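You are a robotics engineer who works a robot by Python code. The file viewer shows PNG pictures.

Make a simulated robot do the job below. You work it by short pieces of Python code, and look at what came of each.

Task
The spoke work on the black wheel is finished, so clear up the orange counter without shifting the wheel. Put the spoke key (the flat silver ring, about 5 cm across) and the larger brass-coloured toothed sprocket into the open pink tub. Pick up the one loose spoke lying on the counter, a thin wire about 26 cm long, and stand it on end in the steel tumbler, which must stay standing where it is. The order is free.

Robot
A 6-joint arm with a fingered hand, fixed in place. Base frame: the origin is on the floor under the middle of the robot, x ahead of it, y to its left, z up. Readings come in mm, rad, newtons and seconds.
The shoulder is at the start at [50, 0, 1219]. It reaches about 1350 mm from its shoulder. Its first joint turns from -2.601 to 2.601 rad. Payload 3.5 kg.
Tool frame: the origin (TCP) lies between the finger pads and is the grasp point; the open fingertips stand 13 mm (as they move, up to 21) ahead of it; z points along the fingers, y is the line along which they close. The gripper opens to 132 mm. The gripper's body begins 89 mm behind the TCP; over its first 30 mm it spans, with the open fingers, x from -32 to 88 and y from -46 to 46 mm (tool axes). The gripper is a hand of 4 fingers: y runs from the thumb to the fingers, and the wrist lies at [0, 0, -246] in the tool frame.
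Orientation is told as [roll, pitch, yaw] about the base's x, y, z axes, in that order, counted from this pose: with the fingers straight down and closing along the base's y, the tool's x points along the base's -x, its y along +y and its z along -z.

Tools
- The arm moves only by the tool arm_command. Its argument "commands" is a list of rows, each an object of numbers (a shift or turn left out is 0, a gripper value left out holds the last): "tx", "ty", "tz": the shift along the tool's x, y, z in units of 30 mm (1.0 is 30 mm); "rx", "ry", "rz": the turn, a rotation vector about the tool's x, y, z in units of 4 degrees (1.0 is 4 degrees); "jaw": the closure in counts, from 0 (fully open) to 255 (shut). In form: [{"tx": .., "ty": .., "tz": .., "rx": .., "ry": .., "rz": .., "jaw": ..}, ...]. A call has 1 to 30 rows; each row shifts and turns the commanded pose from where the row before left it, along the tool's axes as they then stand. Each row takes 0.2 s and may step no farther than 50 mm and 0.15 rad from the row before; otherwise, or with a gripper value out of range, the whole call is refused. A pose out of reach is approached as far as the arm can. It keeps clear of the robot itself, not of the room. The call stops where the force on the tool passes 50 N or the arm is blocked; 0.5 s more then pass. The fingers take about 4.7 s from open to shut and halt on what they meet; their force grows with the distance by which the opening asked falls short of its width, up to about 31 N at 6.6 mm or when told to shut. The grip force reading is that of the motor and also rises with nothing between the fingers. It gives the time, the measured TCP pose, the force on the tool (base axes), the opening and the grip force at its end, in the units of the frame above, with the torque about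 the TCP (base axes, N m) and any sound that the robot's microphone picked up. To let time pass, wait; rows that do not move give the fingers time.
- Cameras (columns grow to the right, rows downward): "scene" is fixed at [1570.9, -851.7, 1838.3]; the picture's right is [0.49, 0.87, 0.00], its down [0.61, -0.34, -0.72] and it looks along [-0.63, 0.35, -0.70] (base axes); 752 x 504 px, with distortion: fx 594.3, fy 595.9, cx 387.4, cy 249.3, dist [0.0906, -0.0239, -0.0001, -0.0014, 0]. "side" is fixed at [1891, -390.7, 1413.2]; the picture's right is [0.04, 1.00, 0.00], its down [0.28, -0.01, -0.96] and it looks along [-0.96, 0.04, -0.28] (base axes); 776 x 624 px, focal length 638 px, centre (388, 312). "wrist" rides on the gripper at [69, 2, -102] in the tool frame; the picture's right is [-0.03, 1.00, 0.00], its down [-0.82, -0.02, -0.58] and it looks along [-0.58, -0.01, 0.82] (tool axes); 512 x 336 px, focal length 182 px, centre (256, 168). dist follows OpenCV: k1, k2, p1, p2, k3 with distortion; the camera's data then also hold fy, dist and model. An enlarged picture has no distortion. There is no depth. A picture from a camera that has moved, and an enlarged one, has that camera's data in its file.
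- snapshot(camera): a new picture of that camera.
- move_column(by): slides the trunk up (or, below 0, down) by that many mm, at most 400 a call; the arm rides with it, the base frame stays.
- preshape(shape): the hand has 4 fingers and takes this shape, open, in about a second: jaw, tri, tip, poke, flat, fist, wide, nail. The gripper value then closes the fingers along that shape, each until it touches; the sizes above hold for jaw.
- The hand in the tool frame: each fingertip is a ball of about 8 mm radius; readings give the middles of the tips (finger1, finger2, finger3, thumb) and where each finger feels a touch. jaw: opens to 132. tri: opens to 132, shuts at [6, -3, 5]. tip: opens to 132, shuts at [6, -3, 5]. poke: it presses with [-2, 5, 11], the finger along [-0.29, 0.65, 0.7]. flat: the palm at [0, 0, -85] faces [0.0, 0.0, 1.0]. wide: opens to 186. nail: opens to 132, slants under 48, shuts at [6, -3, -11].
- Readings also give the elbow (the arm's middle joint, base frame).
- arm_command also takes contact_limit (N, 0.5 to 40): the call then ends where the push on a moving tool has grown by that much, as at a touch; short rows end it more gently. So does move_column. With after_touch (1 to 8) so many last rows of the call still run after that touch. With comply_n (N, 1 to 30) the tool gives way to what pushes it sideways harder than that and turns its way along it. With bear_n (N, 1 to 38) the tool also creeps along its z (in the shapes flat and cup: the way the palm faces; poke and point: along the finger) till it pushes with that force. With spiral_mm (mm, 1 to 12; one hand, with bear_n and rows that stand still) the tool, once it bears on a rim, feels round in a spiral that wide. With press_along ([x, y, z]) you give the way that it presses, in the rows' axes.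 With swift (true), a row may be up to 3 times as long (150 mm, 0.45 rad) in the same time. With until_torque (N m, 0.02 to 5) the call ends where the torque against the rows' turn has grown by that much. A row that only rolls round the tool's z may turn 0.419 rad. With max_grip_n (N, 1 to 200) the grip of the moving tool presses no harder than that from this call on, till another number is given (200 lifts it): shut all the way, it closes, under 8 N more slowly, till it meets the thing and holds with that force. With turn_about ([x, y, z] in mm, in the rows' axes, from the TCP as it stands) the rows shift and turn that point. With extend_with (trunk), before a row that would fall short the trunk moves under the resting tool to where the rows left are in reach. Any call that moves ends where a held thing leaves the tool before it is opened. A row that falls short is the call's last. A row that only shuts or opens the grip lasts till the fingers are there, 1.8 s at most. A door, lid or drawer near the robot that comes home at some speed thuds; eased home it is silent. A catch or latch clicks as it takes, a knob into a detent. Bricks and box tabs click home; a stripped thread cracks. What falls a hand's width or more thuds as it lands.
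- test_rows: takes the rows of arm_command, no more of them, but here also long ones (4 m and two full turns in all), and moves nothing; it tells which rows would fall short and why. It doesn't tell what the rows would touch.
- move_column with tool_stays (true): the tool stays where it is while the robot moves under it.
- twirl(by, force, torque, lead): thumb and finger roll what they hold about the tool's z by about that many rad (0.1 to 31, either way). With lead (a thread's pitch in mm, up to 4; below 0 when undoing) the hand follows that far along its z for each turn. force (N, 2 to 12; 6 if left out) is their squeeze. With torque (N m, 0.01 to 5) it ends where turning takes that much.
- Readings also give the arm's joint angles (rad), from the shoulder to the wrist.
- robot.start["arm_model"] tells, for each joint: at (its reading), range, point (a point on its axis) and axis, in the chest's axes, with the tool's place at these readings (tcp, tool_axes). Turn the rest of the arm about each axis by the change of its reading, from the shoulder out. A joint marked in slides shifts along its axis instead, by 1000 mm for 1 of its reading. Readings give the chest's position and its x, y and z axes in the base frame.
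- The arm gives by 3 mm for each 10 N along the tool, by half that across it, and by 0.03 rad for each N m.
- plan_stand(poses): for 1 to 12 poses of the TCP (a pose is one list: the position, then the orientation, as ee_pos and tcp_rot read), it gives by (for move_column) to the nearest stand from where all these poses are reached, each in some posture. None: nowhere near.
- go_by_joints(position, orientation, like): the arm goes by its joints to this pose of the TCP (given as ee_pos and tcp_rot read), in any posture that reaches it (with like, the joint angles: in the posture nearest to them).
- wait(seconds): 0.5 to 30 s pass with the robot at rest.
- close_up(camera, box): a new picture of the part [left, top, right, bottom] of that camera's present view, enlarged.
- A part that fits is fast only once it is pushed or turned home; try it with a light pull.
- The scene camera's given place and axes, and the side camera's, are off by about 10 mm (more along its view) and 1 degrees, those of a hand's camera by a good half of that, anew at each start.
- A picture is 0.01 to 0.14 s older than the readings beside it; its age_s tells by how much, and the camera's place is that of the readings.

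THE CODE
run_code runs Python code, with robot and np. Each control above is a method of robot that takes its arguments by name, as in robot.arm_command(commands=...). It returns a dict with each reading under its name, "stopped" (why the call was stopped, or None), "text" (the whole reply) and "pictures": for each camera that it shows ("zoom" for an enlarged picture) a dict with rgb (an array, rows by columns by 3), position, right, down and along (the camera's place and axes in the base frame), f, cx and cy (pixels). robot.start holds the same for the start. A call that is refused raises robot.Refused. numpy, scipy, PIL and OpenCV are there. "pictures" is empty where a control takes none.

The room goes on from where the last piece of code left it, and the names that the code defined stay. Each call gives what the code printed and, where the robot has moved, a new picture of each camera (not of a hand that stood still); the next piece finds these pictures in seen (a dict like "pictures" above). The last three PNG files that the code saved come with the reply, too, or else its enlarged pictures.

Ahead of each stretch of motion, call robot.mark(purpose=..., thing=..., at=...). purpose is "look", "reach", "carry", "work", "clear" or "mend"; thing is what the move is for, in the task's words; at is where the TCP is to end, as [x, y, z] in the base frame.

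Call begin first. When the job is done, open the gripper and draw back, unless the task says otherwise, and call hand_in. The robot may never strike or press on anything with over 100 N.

Request:
begin()

```text
The code runs in /workdir/runs/start0.
t: 0.0
ee_pos: [951.5, 155.4, 973.2]
tcp_rot: [0.0, -0.003, -0.002]
force: [-0.1, -0.2, -0.1]
ft_torque: [0.01, 0.0, 0.0]
grip_width: 131.9
gripper_force: 0.1
shape: jaw
fingertips: [[17.4, 74.8, 4.8], [-17.9, 73.9, 5.1], [-17.6, -73.9, 5.5], [17.5, -73.5, 4.8]]
joint angles: [-0.171, 0.0, 0.19, 0.244, 0.0, -1.571, -1.4]
elbow: [852.0, 136.5, 1220.1]
trunk travel left (down, up): [-884.0, 86.0]
chest position: [0.4, -0.8, 1217.8]
chest axes: [[1.0, 0.0, 0.0], [0.0, 1.0, 0.0], [0.0, 0.0, 1.0]]
at 0 s; pictures: scene, wrist, side
```

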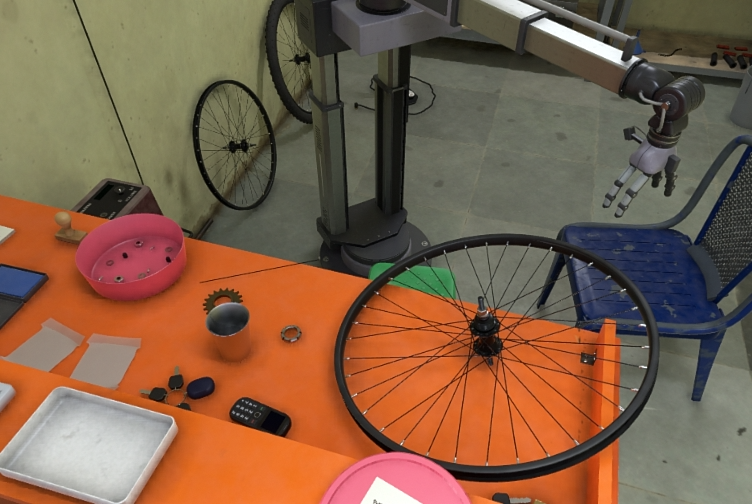

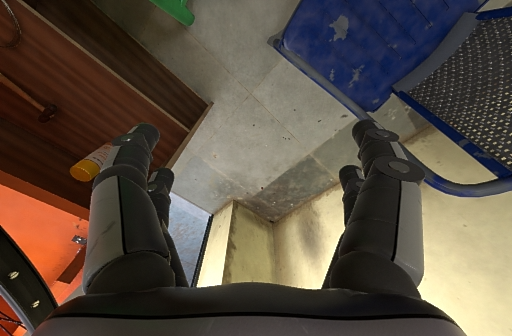

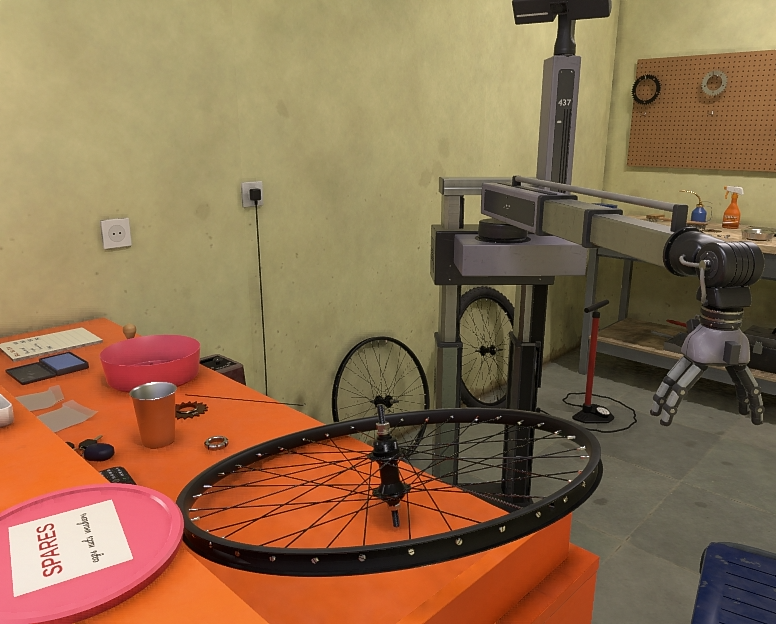

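```python
import numpy as np, cv2
from PIL import Image
print(robot.start.keys())
print(robot.start['arm_model'])
for k,v in robot.start['pictures'].items():
    print(k,{a:(b if a!='rgb' else b.shape) for a,b in v.items()})
z1=robot.close_up(camera='scene',box=[170,230,350,370])
z2=robot.close_up(camera='side',box=[110,350,320,480])
for z in (z1,z2):
    print({a:(b if a!='rgb' else b.shape) for a,b in z['pictures']['zoom'].items()})
```

```text
dict_keys(['stopped', 'text', 't', 'ee_pos', 'tcp_rot', 'force', 'ft_torque', 'grip_width', 'gripper_force', 'shape', 'fingertips', 'joint angles', 'elbow', 'trunk travel left (down, up)', 'chest position', 'chest axes', 'pictures', 'arm_model'])
{'at': [-0.17139, 0.0, 0.19094, 0.24435, -0.00017, -1.5708, -1.39958], 'range': [[-2.56563, 2.56563], [0.0, 0.0], [0.0, 0.31416], [0.0, 0.31416], [-2.86234, 2.86234], [-2.00713, 2.00713], [-3.00197, 3.00197]], 'point': [[50.0, 0.0, -110.0], [50.0, 0.0, 0.0], [592.8, 93.9, 0.0], [853.3, 139.0, 0.0], [853.3, 139.0, 0.0], [951.9, 156.0, 0.0], [951.9, 156.0, -65.0]], 'axis': [[0.0, 0.0, -1.0], [0.0, 0.0, 0.0], [0.9854, 0.1705, 0.0], [0.9854, 0.1705, 0.0], [0.9854, 0.1705, 0.0], [0.1705, -0.9854, 0.0001], [0.0, -0.0001, -1.0]], 'slides': [False, False, True, True, False, False, False], 'tcp': [951.9, 156.0, -246.3], 'tool_axes': [[-1.0, 0.0, 0.0], [0.0, 1.0, -0.0001], [0.0, -0.0001, -1.0]]}
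scene {'position': array([1570.9, -851.7, 1838.3]), 'right': array([0.4854, 0.8743, 0.    ]), 'down': array([ 0.6089, -0.338 , -0.7176]), 'along': array([-0.6274,  0.3483, -0.6964]), 'f': 594.3, 'cx': 387.4, 'cy': 249.3, 'fy': 595.9, 'dist': array([ 0.0906, -0.0239, -0.0001, -0.0014,  0.    ]), 'model': 'radial', 'age_s': 0.047, 'rgb': (504, 752, 3)}
wrist {'position': array([ 882.4,  157.8, 1074.5]), 'right': array([0.0264, 0.9997, 0.0018]), 'down': array([ 0.8164, -0.0227,  0.5771]), 'along': array([ 0.5769, -0.0138, -0.8167]), 'f': 182.4, 'cx': 256.0, 'cy': 168.0, 'age_s': 0.039, 'rgb': (336, 512, 3)}
side {'position': array([1891. , -390.7, 1413.2]), 'right': array([0.0373, 0.9993, 0.    ]), 'down': array([ 0.2836, -0.0106, -0.9589]), 'along': array([-0.9582,  0.0358, -0.2838]), 'f': 638.0, 'cx': 388.0, 'cy': 312.0, 'age_s': 0.027, 'rgb': (624, 776, 3)}
{'position': array([1570.9, -851.7, 1838.3]), 'right': array([0.4854, 0.8743, 0.    ]), 'down': array([ 0.6089, -0.338 , -0.7176]), 'along': array([-0.6274,  0.3483, -0.6964]), 'f': 2150.5, 'cx': 831.4, 'cy': 69.4, 'age_s': 0.047, 'rgb': (503, 752, 3)}
{'position': array([1891. , -390.7, 1413.2]), 'right': array([0.0373, 0.9993, 0.    ]), 'down': array([ 0.2836, -0.0106, -0.9589]), 'along': array([-0.9582,  0.0358, -0.2838]), 'f': 2357.6, 'cx': 1027.3, 'cy': -68.6, 'age_s': 0.027, 'rgb': (624, 776, 3)}
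at 0 s; pictures: 002_zoom.png, 003_zoom.png
```

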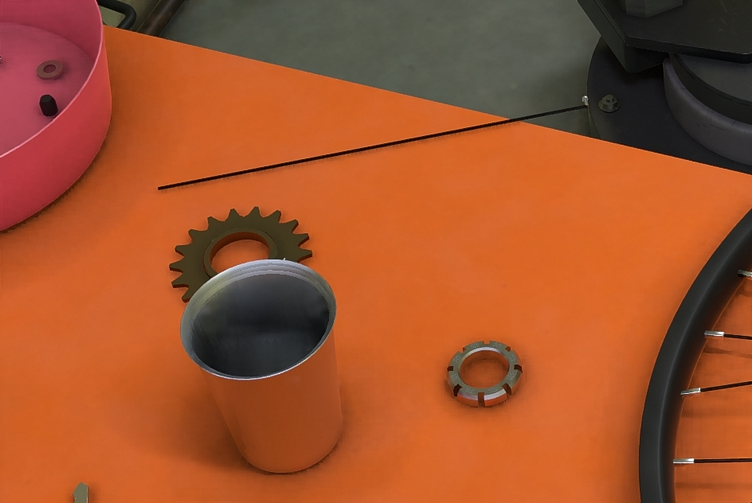

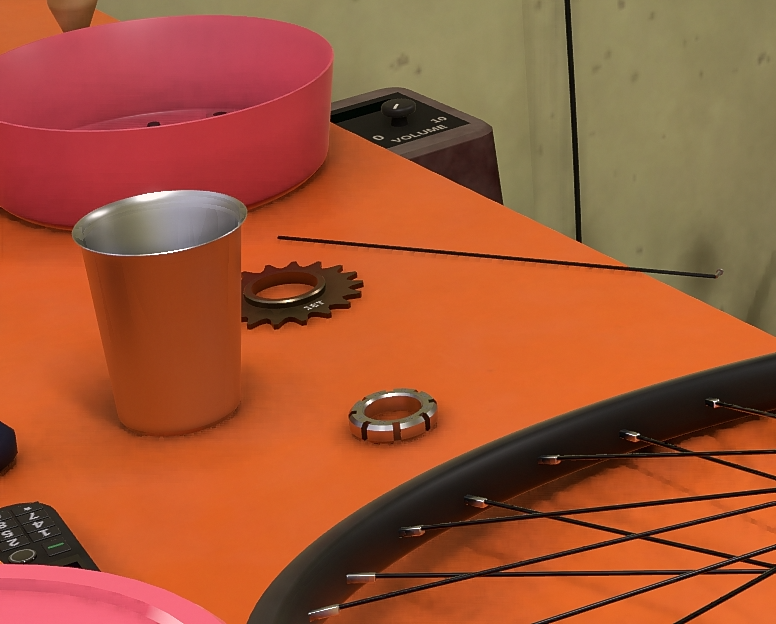

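```python
Z={}
Z['a']=z1['pictures']['zoom'];Z['b']=z2['pictures']['zoom']
def cu(name,cam,box):
    Z[name]=robot.close_up(camera=cam,box=box)['pictures']['zoom']; return Z[name]
cu('c','scene',[50,190,210,310]);cu('d','scene',[110,330,310,460]);cu('e','side',[0,310,220,480])
```

```text
at 0 s; pictures: 004_zoom.png, 005_zoom.png, 006_zoom.png
```

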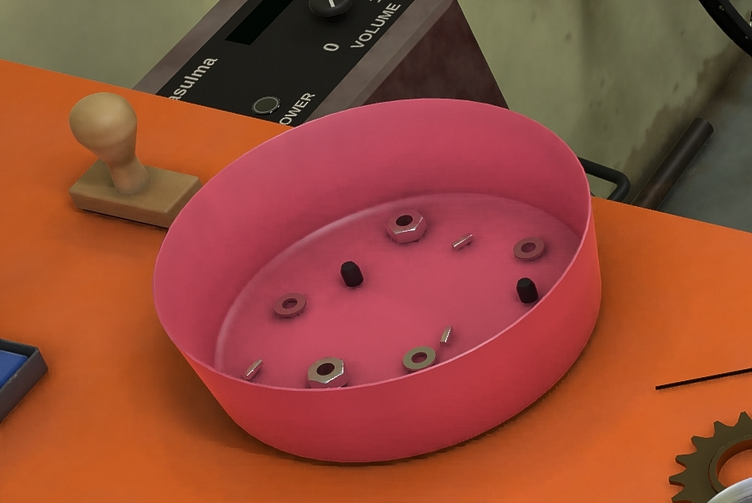

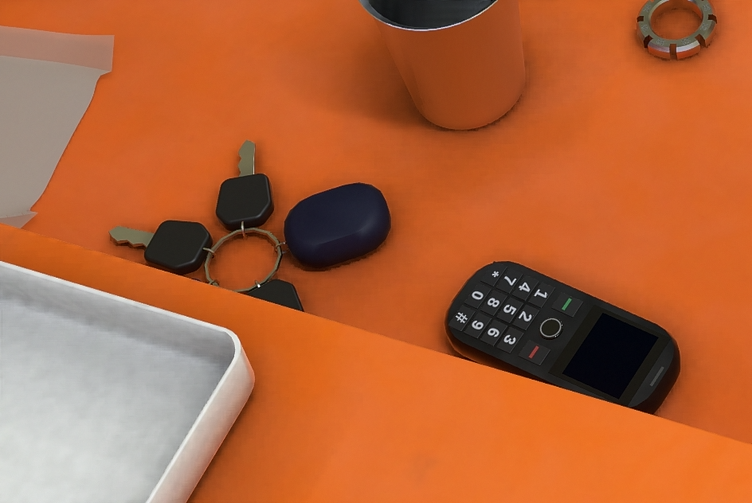

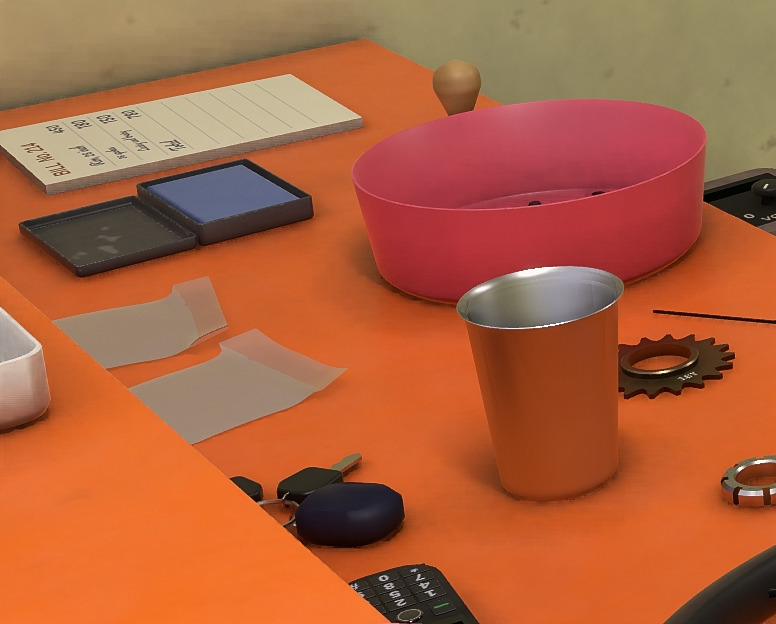

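```python
def ray(p,u,v):
    if 'dist' in p:
        K=np.array([[p['f'],0,p['cx']],[0,p['fy'],p['cy']],[0,0,1]])
        x,y=cv2.undistortPoints(np.array([[[u,v]]],float),K,np.array(p['dist']))[0,0]
    else:
        x,y=(u-p['cx'])/p['f'],(v-p['cy'])/p['f']
    d=np.array(p['along'])+x*np.array(p['right'])+y*np.array(p['down'])
    return np.array(p['position'],float),d/np.linalg.norm(d)
def tri(*obs):
    A=np.zeros((3,3));b=np.zeros(3);R=[]
    for p,u,v in obs:
        o,d=ray(p,u,v);M=np.eye(3)-np.outer(d,d);A+=M;b+=M@o;R.append((o,M))
    X=np.linalg.solve(A,b)
    return X,[round(float(np.linalg.norm(M@(X-o))),1) for o,M in R]
def onz(p,u,v,z):
    o,d=ray(p,u,v);return o+d*(z-o[2])/d[2]
def proj(p,X):
    d=np.array(X)-p['position'];x=d@p['right']/(d@p['along']);y=d@p['down']/(d@p['along'])
    if 'dist' in p:
        k1,k2,p1,p2,k3=p['dist'];r=x*x+y*y;s=1+k1*r+k2*r*r
        x,y=x*s+2*p1*x*y+p2*(r+2*x*x),y*s+p1*(r+2*y*y)+2*p2*x*y
    return np.array([p['cx']+p['f']*x,p['cy']+p.get('fy',p['f'])*y])
np.set_printoptions(precision=1,suppress=True)
a,b=Z['a'],Z['b']
print('spoke tip',tri((a,158,188),(b,278,238)))
print('spoke elbow',tri((a,586,106),(b,717,276)))
print('ring',tri((a,484,367),(b,393,405)))
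print('sprocket',tri((a,241,255),(b,285,286)))
print('tumbler top',tri((a,258,319),(b,160,222)))
print('stamp',tri((Z['c'],103,122),(Z['e'],457,80)))
cu('f','scene',[266,312,316,356]);cu('g','side',[192,422,242,462]);cu('h','side',[165,392,215,427])
```

```text
spoke tip (array([ 569.9, -783.3,  841.5]), [9.5, 9.5])
spoke elbow (array([ 630.6, -517.3,  839.5]), [8.3, 8.3])
ring (array([ 811. , -661.5,  855.4]), [9.3, 9.3])
sprocket (array([ 656.6, -755.9,  850. ]), [9.3, 9.3])
tumbler top (array([ 796.6, -771.9,  949.6]), [8.7, 8.7])
stamp (array([ 281.5, -998.8,  902.3]), [8.1, 8.1])
at 0 s; pictures: 007_zoom.png, 008_zoom.png, 009_zoom.png
```

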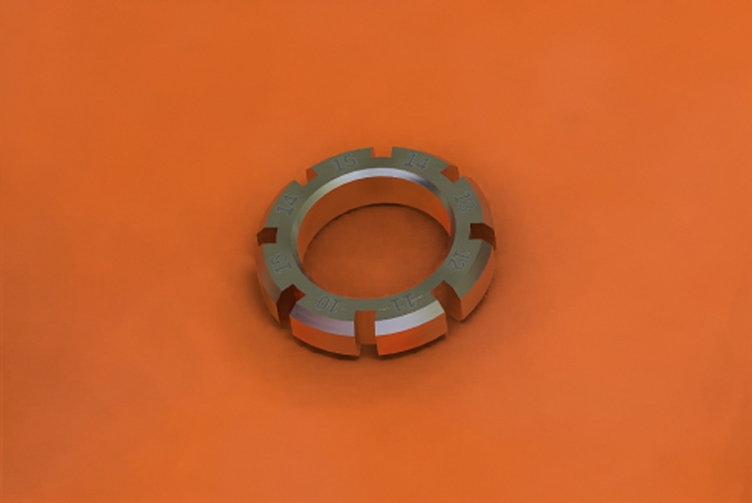

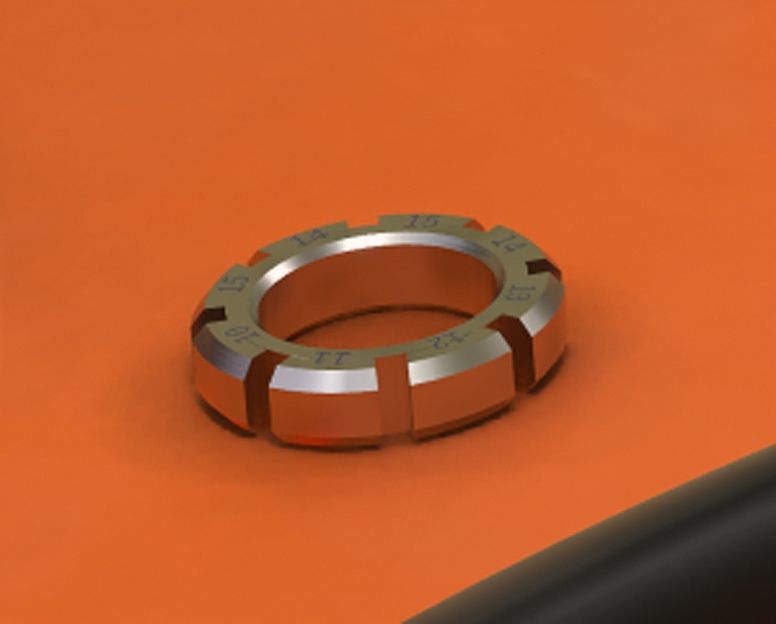

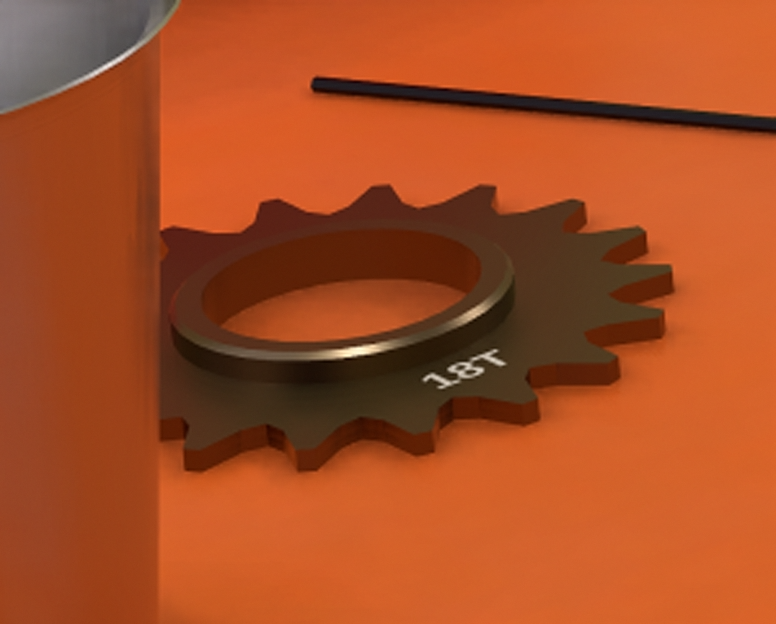

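```python
from scipy.spatial.transform import Rotation as Rot
R0=np.diag([-1.,1,-1])
def Rt(rpy): return Rot.from_euler('xyz',rpy).as_matrix()@R0
def rpy_of(R): return Rot.from_matrix(R@R0.T).as_euler('xyz')
def tips(s): return np.array(s['ee_pos'])+np.array(s['fingertips'])@Rt(s['tcp_rot']).T
S=robot.start
T=tips(S);print(T)
cu('h1','scene',[590,130,710,230]);cu('h2','side',[640,335,776,445])
for n in('h1','h2'):
    print([proj(Z[n],t) for t in T])
```

```text
[[934.3 230.2 968.3]
 [969.6 229.3 968.2]
 [969.   81.5 967.8]
 [933.9  81.9 968.3]]
[array([456.9, 316.3]), array([516.2, 360.6]), array([272.7, 466.9]), array([215., 419.])]
[array([562. , 374.6]), array([628.4, 427. ]), array([116.9, 435.7]), array([ 65.3, 381.9])]
at 0 s; pictures: 010_zoom.png, 011_zoom.png
```

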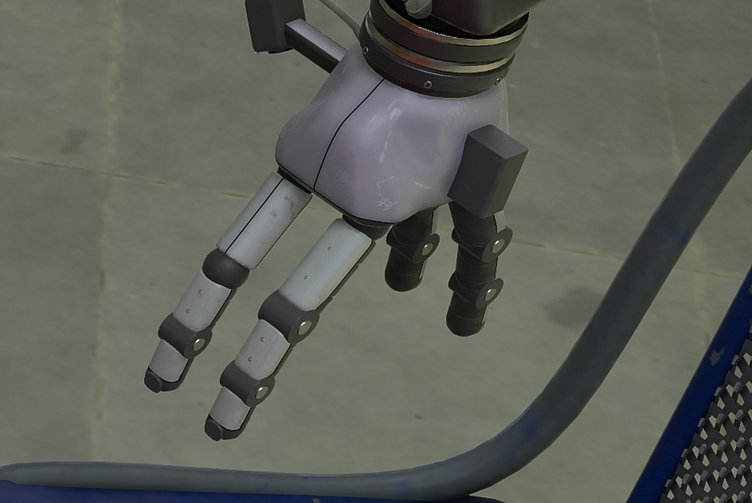

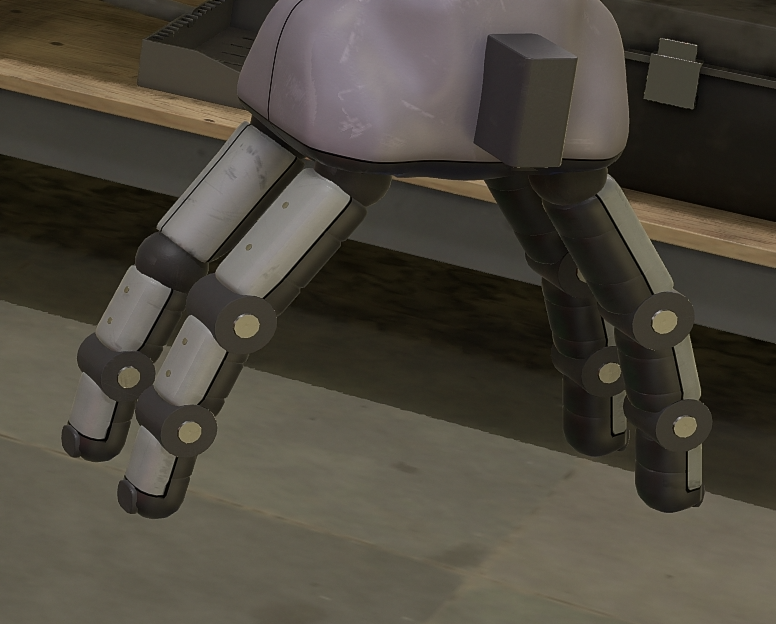

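```python
from scipy.optimize import least_squares
def camname(p):
    if np.allclose(p['position'],[1570.9,-851.7,1838.3],atol=1): return 'scene'
    if np.allclose(p['position'],[1891,-390.7,1413.2],atol=1): return 'side'
    return 'wrist'
CAL={'scene':np.zeros(6),'side':np.zeros(6),'wrist':np.zeros(6)}
def cor(p,cal=None):
    c=(cal or CAL)[camname(p)]
    M=np.array([p['right'],p['down'],p['along']]).T
    M2=M@Rot.from_rotvec(np.radians(c[3:])).as_matrix()
    q=dict(p);q['position']=np.array(p['position'])+M@c[:3];q['right'],q['down'],q['along']=M2.T
    return q
known=[]
for t,u in zip(T,[(404,273),(465,318),(225,422),(164,374)]): known.append((Z['h1'],u,t))
for t,u in zip(T,[(591,428),(664,484),(157,490),(99,435)]): known.append((Z['h2'],u,t))
# name: (obs, height above counter or None)
feat={'stip':([(a,158,188),(b,278,238)],1),'selb':([(a,586,106),(b,717,276)],1),
'ring':([(Z['f'],376,231),(Z['g'],379,289)],None),'spr':([(a,241,255),(Z['h'],342,284)],None),
'tum':([(a,258,319),(b,160,222)],None),'knob':([(Z['c'],103,122),(Z['e'],457,80)],None)}
def BA():
    names=list(feat);X0=[tri(*[(cor(p),u,v) for p,u,v in feat[n][0]])[0] for n in names]
    def un(x): return {'scene':x[:6],'side':x[6:12],'wrist':x[12:18]},x[18],x[19:].reshape(-1,3)
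    def err(p,u,X,cal):
        q=cor(p,cal);dist=(X-q['position'])@q['along']
        return (proj(q,X)-u)*dist/q['f']
    def res(x):
        cal,zc,X=un(x);r=[]
        for k in cal: r+=list(cal[k]/(np.array([7,7,12,.7,.7,.7])*(0.55 if k=='wrist' else 1)))
        for p,u,t in known: r+=list(err(p,u,t,cal)/1.0)
        for n,Xi in zip(names,X):
            for p,u,v in feat[n][0]: r+=list(err(p,(u,v),Xi,cal)/0.7)
            if feat[n][1] is not None: r.append((Xi[2]-zc-feat[n][1])/0.5)
        if ZC is not None: r.append((zc-ZC)/0.7)
        return np.array(r)
    s=least_squares(res,np.r_[CAL['scene'],CAL['side'],CAL['wrist'],850,np.ravel(X0)])
    cal,zc,X=un(s.x);CAL.update(cal)
    sd=np.sqrt(np.diag(np.linalg.pinv(s.jac.T@s.jac)))
    print('cost',s.cost,'max',np.abs(s.fun).max(),'zc',zc,sd[18]);print({k:np.round(v,2).tolist() for k,v in cal.items()})
    for n,Xi,e in zip(names,X,sd[19:].reshape(-1,3)): print(n,Xi,e)
    return dict(zip(names,X))
ZC=None
P=BA()
cu('i','scene',[440,270,640,400]);cu('j','side',[340,390,620,600]);cu('k','scene',[0,215,150,400])
```

```text
cost 9.036317742211759 max 1.863999031239234 zc 879.547150558928 4.423347080408451
{'scene': [0.39, 6.17, -13.07, -0.53, 0.6, 0.23], 'side': [-6.49, -5.46, 4.66, 0.5, -0.02, -0.02], 'wrist': [0.0, 0.0, 0.0, 0.0, 0.0, 0.0]}
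stip [ 628.8 -776.7  880.5] [7.6 4.9 4.5]
selb [ 691.7 -522.7  880.6] [6.  3.6 4.3]
ring [ 857.3 -660.8  890.7] [5.4 3.8 4.1]
spr [ 710.6 -750.9  887.9] [7.1 4.6 4.8]
tum [ 839.4 -767.5  979.2] [6.1 4.4 4.3]
knob [ 356.9 -980.3  941.2] [13.4  7.   6.9]
at 0 s; pictures: 012_zoom.png, 013_zoom.png, 014_zoom.png
```

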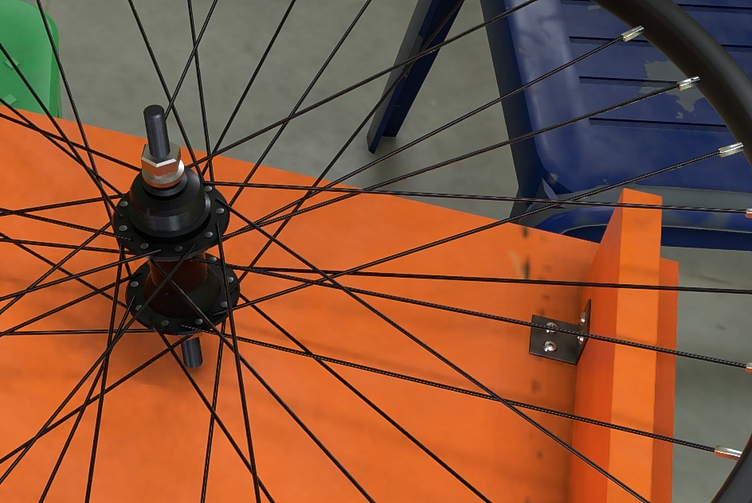

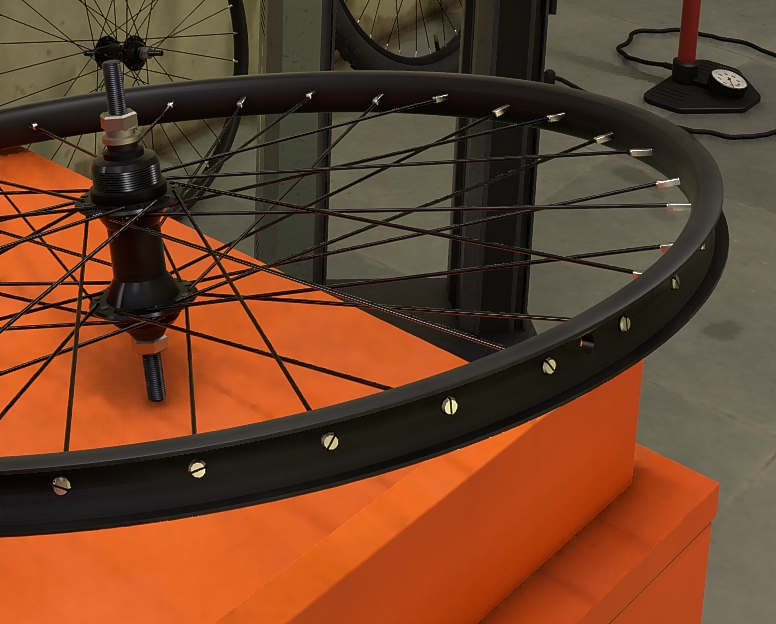

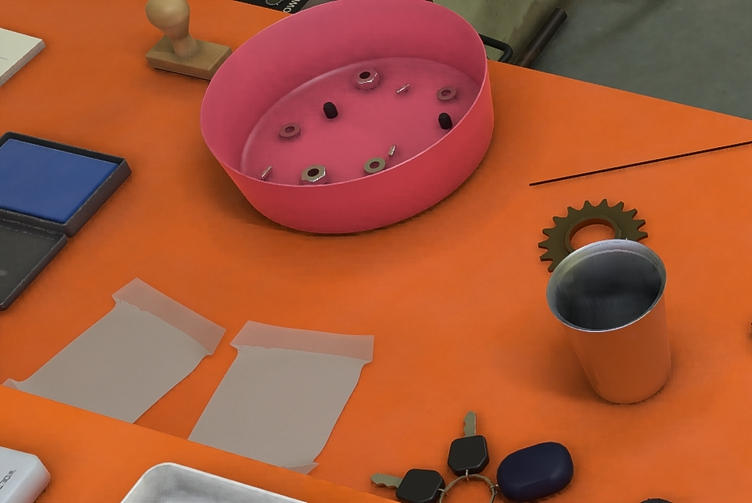

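```python
i,j,k,e=Z['i'],Z['j'],Z['k'],Z['e']
feat.update({'axt':([(i,154,110),(j,112,63)],None),'axb':([(i,192,364),(j,156,399)],None),'corner':([(i,678,262),(j,718,484)],0),
't1':([(k,136,278),(e,207,276)],None),'t2':([(k,248,320),(e,256,329)],None),'t3':([(k,374,336),(e,347,369)],None),'t4':([(k,225,329),(e,228,326)],None),'bill':([(k,44,40),(e,362,117)],None)})
P=BA()
def ortho(p,z,x0,x1,y0,y1,s=1.0,name=None,grid=50):
    q=cor(p)
    xs=np.arange(x0,x1,1/s);ys=np.arange(y0,y1,1/s)
    Y,X=np.meshgrid(ys,xs)
    W=np.stack([X,Y,np.full_like(X,z)],-1).reshape(-1,3)
    uv=proj(q,W).astype(np.float32)
    im=cv2.remap(p['rgb'],uv[0].reshape(X.shape),uv[1].reshape(X.shape),cv2.INTER_CUBIC)
    im=np.ascontiguousarray(im)
    if grid:
        ov=im.copy()
        for x in range(int(np.ceil(x0/grid)*grid),x1,grid):
            cv2.line(ov,(0,int((x-x0)*s)),(im.shape[1],int((x-x0)*s)),(255,255,255),1)
        for y in range(int(np.ceil(y0/grid)*grid),y1,grid):
            cv2.line(ov,(int((y-y0)*s),0),(int((y-y0)*s),im.shape[0]),(255,255,255),1)
        im=cv2.addWeighted(im,.75,ov,.25,0)
        for x in range(int(np.ceil(x0/grid)*grid),x1,grid): cv2.putText(im,str(x),(2,int((x-x0)*s)-2),0,.35,(255,255,255))
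        for y in range(int(np.ceil(y0/grid)*grid),y1,grid): cv2.putText(im,str(y),(int((y-y0)*s)+2,10),0,.35,(255,255,255))
    if name: Image.fromarray(im).save(name)
    return im
_=ortho(S['pictures']['scene'],880,350,1400,-1150,150,0.8,'o1.png',100)
```

```text
cost 10.336366219213652 max 1.9788809121711617 zc 880.8704330727563 1.9041955814904776
{'scene': [-1.37, 7.6, -10.71, -0.5, 0.7, 0.15], 'side': [-5.49, -6.73, 4.37, 0.45, -0.07, 0.0], 'wrist': [0.0, 0.0, 0.0, -0.0, 0.0, 0.0]}
stip [ 632.3 -775.9  881.9] [5.9 4.8 2. ]
selb [ 694.4 -522.8  881.9] [4.5 3.5 1.9]
ring [ 859.4 -660.5  891.8] [4.6 3.8 2.8]
spr [ 713.8 -750.3  889.5] [5.6 4.5 2.7]
tum [ 841.9 -766.9  980.4] [5.1 4.3 2.9]
knob [ 363.6 -978.4  943.3] [9.  6.5 2.8]
axt [1072.4 -377.  1050.9] [3.  2.3 2.5]
axb [1110.1 -356.6  883. ] [2.9 2.2 2.6]
corner [1183.1  -94.9  880.9] [2.  1.7 1.9]
t1 [  591.7 -1054.    892. ] [8.  6.6 3.2]
t2 [ 670.7 -990.7  891.2] [7.2 6.  3.2]
t3 [ 730.1 -915.8  892.4] [6.4 5.5 3.1]
t4 [  672.9 -1005.7   893.8] [7.3 6.1 3.2]
bill [  280.3 -1082.3   889.8] [10.6  7.5  3.2]
at 0 s; pictures: o1.png
```

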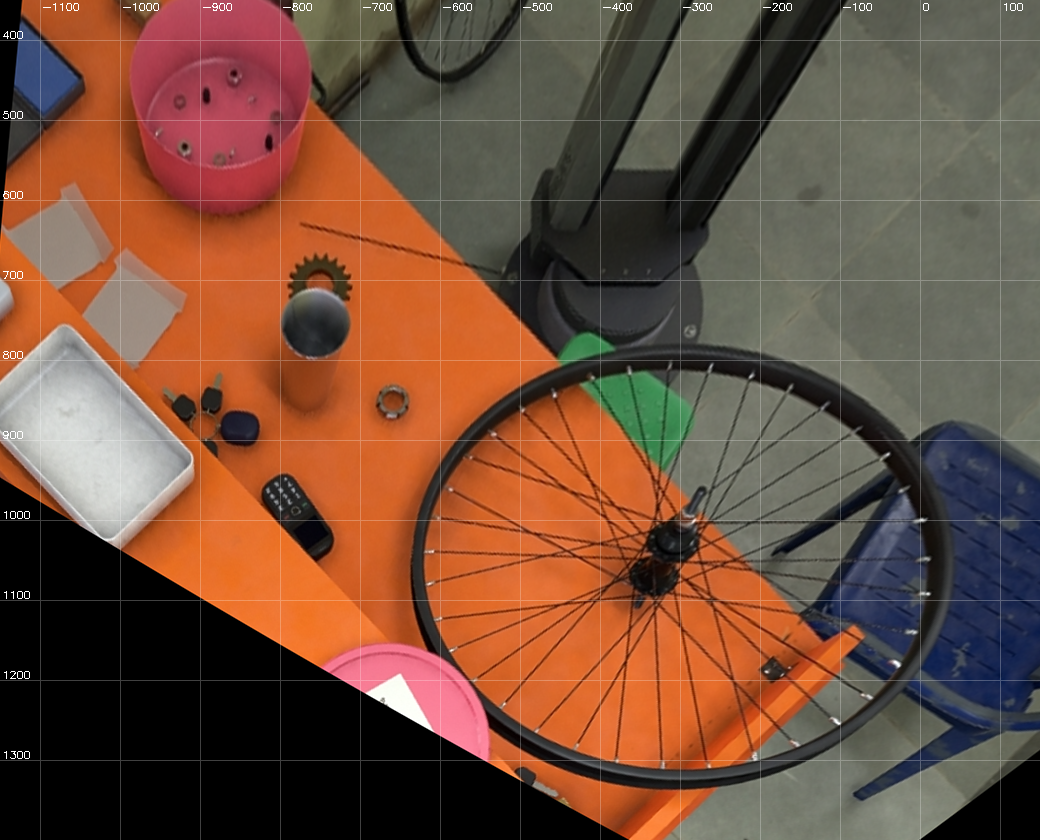

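```python
def fitcircle(obs,x0):
    def res(x):
        r=[]
        for p,pts in obs:
            q=cor(p);th=np.linspace(0,2*np.pi,1440)
            C=np.c_[x[0]+x[3]*np.cos(th),x[1]+x[3]*np.sin(th),np.full_like(th,x[2])]
            uv=proj(q,C).T;sc=((x[:3]-q['position'])@q['along'])/q['f']
            for u in pts: r.append(cv2.pointPolygonTest(uv.astype(np.float32),(float(u[0]),float(u[1])),True)*sc)
        return r
    s=least_squares(res,x0,diff_step=1e-4);return s.x,np.abs(s.fun).max()
tubobs=[(Z['c'],[(153,290),(200,189),(290,128),(440,98),(540,122),(590,200),(560,278),(450,362),(320,390),(200,363)]),(Z['e'],[(352,172),(450,116),(590,99),(707,138),(640,188),(480,210),(400,203)])]
tumobs=[(a,[(181,330),(210,279),(270,259),(320,275),(336,308),(310,355),(245,380),(200,367)]),(b,[(72,233),(110,203),(190,190),(247,211),(210,243),(130,256)])]
print(fitcircle(tubobs,[520,-875,950,105]));print(fitcircle(tumobs,[842,-767,980,39]))
def rows_between(p0,Ra,poses,jaws=None):
    rows=[];p=np.array(p0,float);R=Ra
    for n,(p1,R1) in enumerate(poses):
        d=R.T@(np.array(p1)-p)/30;w=np.degrees(Rot.from_matrix(R.T@R1).as_rotvec())/4
        r=dict(zip(['tx','ty','tz','rx','ry','rz'],map(float,np.r_[d,w])))
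        if jaws is not None and jaws[n] is not None: r['jaw']=float(jaws[n])
        rows.append(r);p=np.array(p1,float);R=R1
    return rows
p0=np.array(S['ee_pos']);Rs=Rt(S['tcp_rot'])
for dz in (10,30,50,80,-30,-50,-90):
    print(dz,robot.test_rows(commands=rows_between(p0,Rs,[(p0+[0,0,dz],Rs)]))['text'])
print(robot.plan_stand(poses=[[859,-660,895,0,0,-1.9]]))
print(robot.plan_stand(poses=[[859,-660,1050,0,0,-1.9]]))
```

```text
(array([ 525.6, -873.1,  946.6,  105.3]), np.float64(2.0056082212273068))
(array([ 841.4, -766.6,  980.3,   38.9]), np.float64(0.5308712282946955))
10 would fall short: row 1 (row 1: the arm can't take that pose from this posture; short by 10.0 mm and 0.0 rad; no clear posture reaches the last pose from here; with extend_with the robot looks for a place from which the rows are in reach)
fingertips at the last pose, as now bent (base frame): [[934.0, 230.0, 978.0], [970.0, 230.0, 978.0], [970.0, 82.0, 978.0], [934.0, 82.0, 978.0]]
30 would fall short: row 1 (row 1: the arm can't take that pose from this posture; short by 30.0 mm and 0.0 rad; no clear posture reaches the last pose from here; with extend_with the robot looks for a place from which the rows are in reach)
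fingertips at the last pose, as now bent (base frame): [[934.0, 230.0, 998.0], [970.0, 230.0, 998.0], [970.0, 82.0, 998.0], [934.0, 82.0, 998.0]]
50 would fall short: row 1 (row 1: the arm can't take that pose from this posture; short by 50.0 mm and 0.0 rad; the last pose is in reach with the trunk moved by 50.0 mm; with extend_with the robot looks for a place from which the rows are in reach)
fingertips at the last pose, as now bent (base frame): [[934.0, 230.0, 1018.0], [970.0, 230.0, 1018.0], [970.0, 82.0, 1018.0], [934.0, 82.0, 1018.0]]
80 would fall short: row 1 (row 1: the arm can't take that pose from this posture; short by 80.0 mm and 0.0 rad; no clear posture reaches the last pose from here; with extend_with the robot looks for a place from which the rows are in reach)
fingertips at the last pose, as now bent (base frame): [[934.0, 230.0, 1048.0], [970.0, 230.0, 1048.0], [970.0, 82.0, 1048.0], [934.0, 82.0, 1048.0]]
-30 would fall short: row 1 (row 1: the arm can't take that pose from this posture; short by 30.0 mm and 0.0 rad; no clear posture reaches the last pose from here; with extend_with the robot looks for a place from which the rows are in reach)
fingertips at the last pose, as now bent (base frame): [[934.0, 230.0, 938.0], [970.0, 230.0, 938.0], [970.0, 82.0, 938.0], [934.0, 82.0, 938.0]]
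-50 would fall short: row 1 (row 1: the arm can't take that pose from this posture; short by 50.0 mm and 0.0 rad; the last pose is in reach with the trunk moved by -50.0 mm; with extend_with the robot looks for a place from which the rows are in reach)
fingertips at the last pose, as now bent (base frame): [[934.0, 230.0, 918.0], [970.0, 230.0, 918.0], [970.0, 82.0, 918.0], [934.0, 82.0, 918.0]]
-90 would fall short: row 1 (row 1: the arm can't take that pose from this posture; short by 90.0 mm and 0.0 rad; no clear posture reaches the last pose from here; with extend_with the robot looks for a place from which the rows are in reach)
fingertips at the last pose, as now bent (base frame): [[934.0, 230.0, 878.0], [970.0, 230.0, 878.0], [970.0, 82.0, 878.0], [934.0, 82.0, 878.0]]
{'stopped': None, 'text': 'by: None', 'by': None, 'pictures': {}}
{'stopped': None, 'text': 'by: None', 'by': None, 'pictures': {}}
at 0 s; pictures: scene, wrist, side
```

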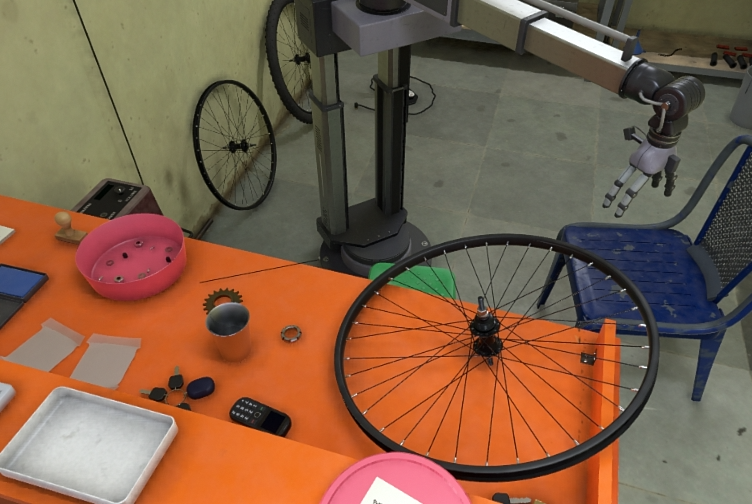

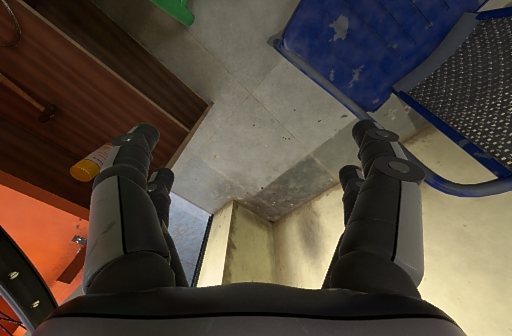

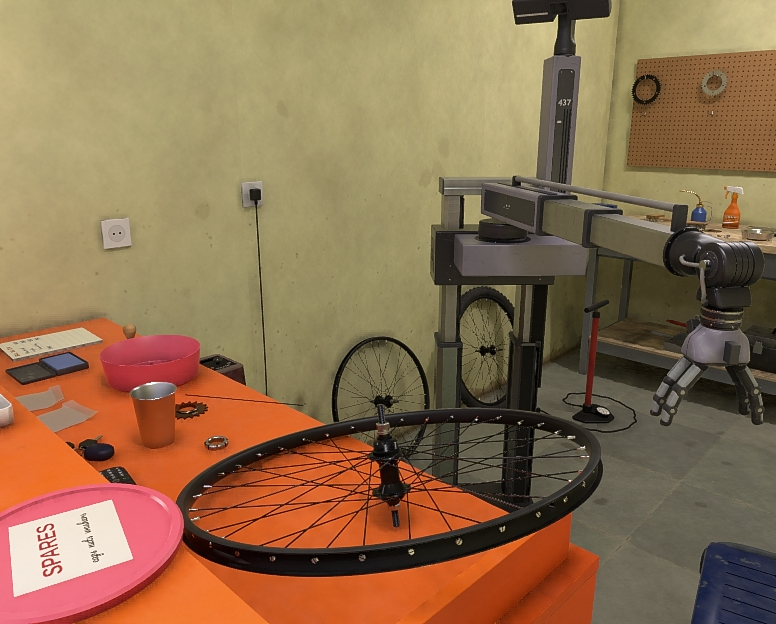

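```python
nw=P['axt']-P['axb'];nw/=np.linalg.norm(nw);cw=(P['axt']+P['axb'])/2
u=np.cross(nw,[0,1,0]);u/=np.linalg.norm(u);v=np.cross(nw,u);th=np.linspace(0,2*np.pi,120)
RIM=cw+8*nw+287*(np.outer(np.cos(th),u)+np.outer(np.sin(th),v))
ims=[]
for c in('scene','side'):
    im=S['pictures'][c]['rgb'].copy()
    for q in proj(cor(S['pictures'][c]),RIM).T: cv2.circle(im,(int(q[0]),int(q[1])),1,(0,255,255),-1)
    ims.append(im[-300:,:752])
Image.fromarray(np.vstack(ims)).save('w.png')
print(RIM[RIM[:,0]<980][::4])
for o in [((502,162),(530,60)),((528,150),(577,57)),((484,219),(510,167))]:
    X,e_=tri((cor(Z['h1']),*o[0]),(cor(Z['h2']),*o[1]));print(Rs.T@(X-p0),e_)
_=ortho(Z['f'],891.8,820,900,-700,-620,7,'o2.png',10)
_=ortho(Z['a'],883.7,600,780,-820,-500,3,'o3.png',20)
```

```text
[[ 809.5 -367.7  911.8]
 [ 817.2 -427.5  906.3]
 [ 837.1 -484.6  903.9]
 [ 868.2 -536.5  904.6]
 [ 909.1 -580.9  908.4]
 [ 958.1 -615.8  915.1]
 [ 945.2 -119.6  972.4]
 [ 898.1 -154.6  957.6]
 [ 859.4 -199.   943.5]
 [ 831.1 -250.9  930.9]
 [ 814.1 -308.   920.1]
 [ 809.5 -367.7  911.8]]
[ -53.4   -6.5 -133.5] [1.0, 1.0]
[ -54.4    5.8 -135.1] [0.2, 0.2]
[ -55.9   -8.  -105.6] [0.4, 0.4]
at 0 s; pictures: w.png, o2.png, o3.png
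```

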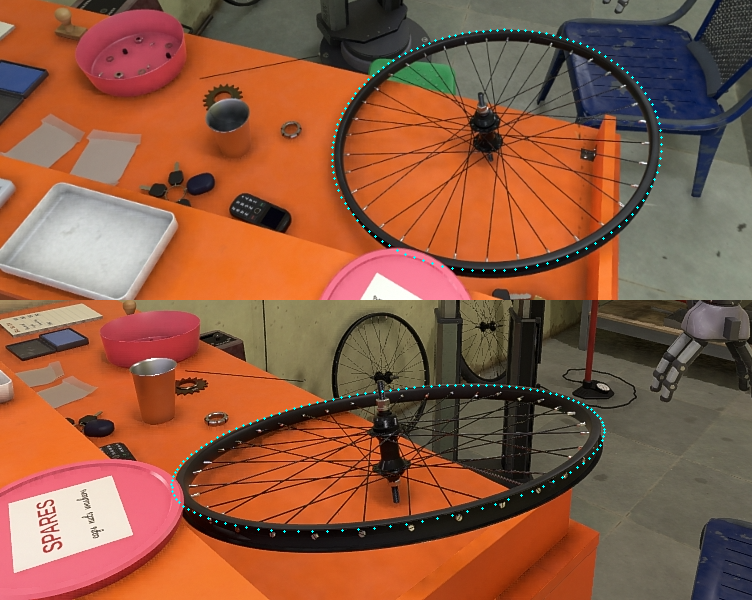

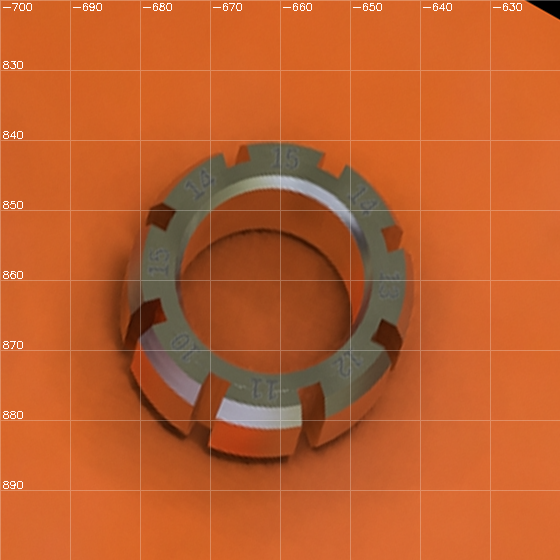

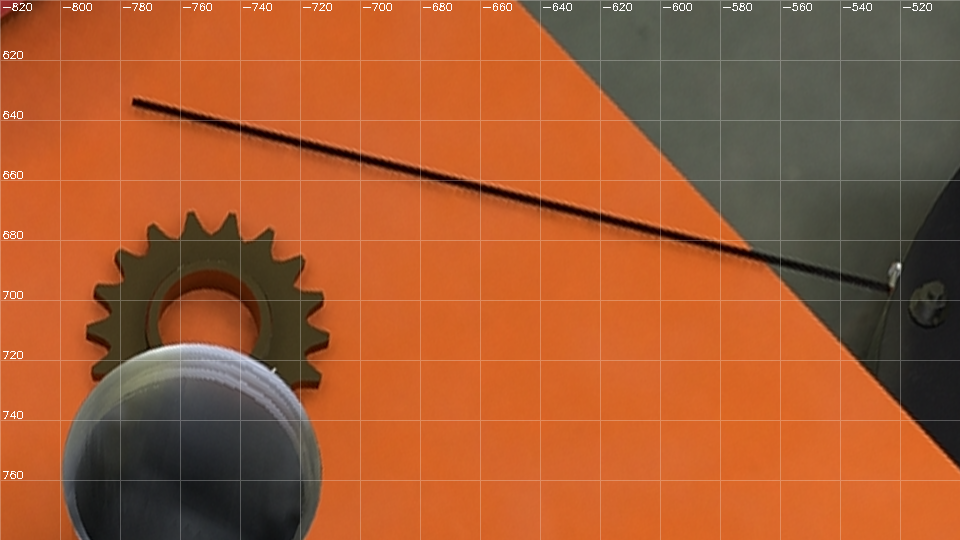

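```python
def show(s):
    print({k:(np.round(s[k],3).tolist() if k in s and not isinstance(s[k],(str,type(None))) else s.get(k)) for k in ['stopped','t','ee_pos','tcp_rot','force','grip_width','gripper_force','fingertips','joint angles','trunk travel left (down, up)']})
def ease(n,fr=0.25):
    t=(np.arange(n)+.5)/n;v=np.minimum(1,np.minimum(t,1-t)/fr);return np.cumsum(v)/v.sum()
def flat_rows(s,xy,yaw,jaw=None,step=40,n=None,via=None):
    p=np.array(s['ee_pos'],float);R=Rt(s['tcp_rot']);y0=s['tcp_rot'][2]
    p1=np.r_[xy,p[2]];L=np.linalg.norm(p1-p)
    n=n or int(max(2,np.ceil(max(L/step,abs(yaw-y0)/.125)/.75)))
    c=(p+p1)/2 if via is None else np.r_[via,p[2]]
    poses=[((1-t)**2*p+2*t*(1-t)*c+t*t*p1,Rt([0,0,y0+t*(yaw-y0)])) for t in ease(n)]
    return rows_between(p,Rt([0,0,y0]),poses,[jaw]*n)
robot.mark(purpose='reach',thing='spoke key',at=[859,-660,895])
s=robot.move_column(by=55);show(s)
rows=flat_rows(s,[859,-660.5],np.radians(-10),jaw=148,step=45)
t=robot.test_rows(commands=rows);print(t['text'])
```

```text
{'stopped': None, 't': 1.0, 'ee_pos': [951.3, 154.6, 1028.3], 'tcp_rot': [0.0, -0.003, -0.002], 'force': [-0.2, 1.2, 0.3], 'grip_width': 131.9, 'gripper_force': 0.2, 'fingertips': [[17.4, 74.8, 4.8], [-17.9, 73.9, 5.1], [-17.6, -73.9, 5.5], [17.5, -73.5, 4.8]], 'joint angles': [-0.171, 0.0, 0.19, 0.244, 0.0, -1.571, -1.4], 'trunk travel left (down, up)': [-939.0, 31.0]}
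every row is in reach
fingertips at the last pose, as now bent (base frame): [[856.0, -583.0, 1023.0], [891.0, -590.0, 1023.0], [866.0, -735.0, 1023.0], [830.0, -729.0, 1023.0]]
at 1 s; pictures: scene, wrist, side
```

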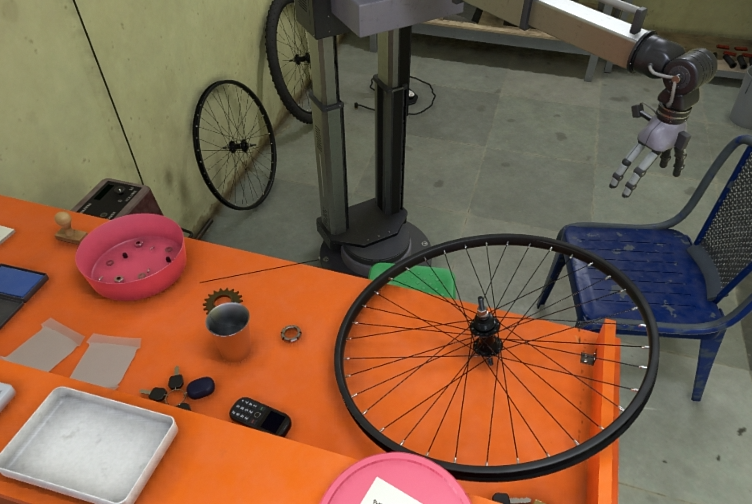

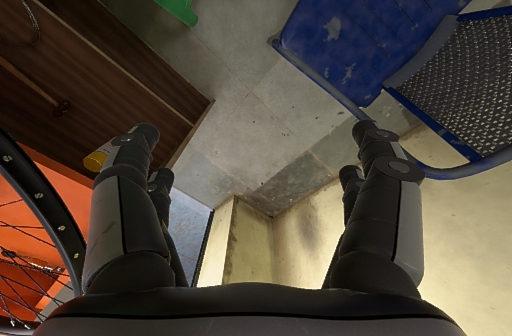

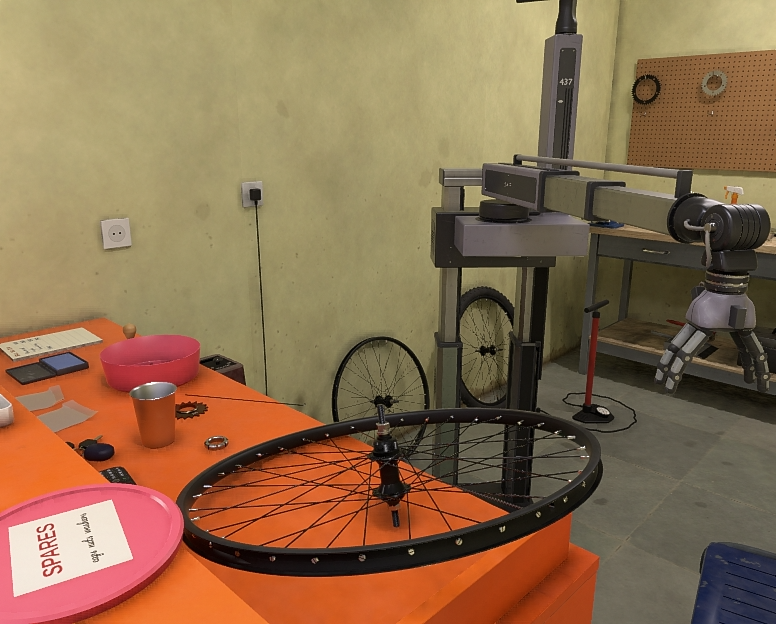

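```python
s=robot.arm_command(commands=rows);show(s)
s1=s
def box_about(cam,X,w,h):
    u=proj(cor(S['pictures'][cam]),X);return [int(u[0]-w/2),int(u[1]-h/2),int(u[0]+w/2),int(u[1]+h/2)]
cu('h3','scene',box_about('scene',s['ee_pos'],105,70));cu('h4','side',box_about('side',s['ee_pos'],100,80))
Z['w1']=robot.snapshot(camera='wrist')['pictures']['wrist']
cu('w1z','wrist',[100,90,400,290])
for n in('h3','h4','w1z'): print([proj(cor(Z[n]),t) for t in tips(s)])
print({n:proj(cor(Z['w1z']),P[n]) for n in('ring','spr','stip','selb','tum')})
```

```text
{'stopped': None, 't': 6.3, 'ee_pos': [859.8, -659.9, 1027.9], 'tcp_rot': [0.003, 0.001, -0.176], 'force': [-0.4, -0.9, 0.0], 'grip_width': 55.5, 'gripper_force': 0.1, 'fingertips': [[17.9, 35.9, 5.8], [-18.0, 36.8, 4.4], [-18.6, -35.3, 5.0], [18.2, -36.1, 4.6]], 'joint angles': [0.682, 0.0, 0.262, 0.304, 0.002, -1.574, -2.079], 'trunk travel left (down, up)': [-939.0, 31.0]}
[array([498.6, 185. ]), array([535.3, 279. ]), array([253.5, 354.5]), array([221.3, 250. ])]
[array([583.7, 322.8]), array([525.8, 377. ]), array([206.3, 364.4]), array([275.2, 302.1])]
[array([355. ,  76.6]), array([346.4, 152.1]), array([185.5, 155.6]), array([166.1,  81.8])]
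{'ring': array([262.5,  25.7]), 'spr': array([  42.1, -212. ]), 'stip': array([-123. , -469.5]), 'selb': array([ 493.3, -421.5]), 'tum': array([59.9, 82.6])}
at 6 s; pictures: scene, wrist, side, 029_zoom.png, 030_zoom.png, 032_zoom.png
```

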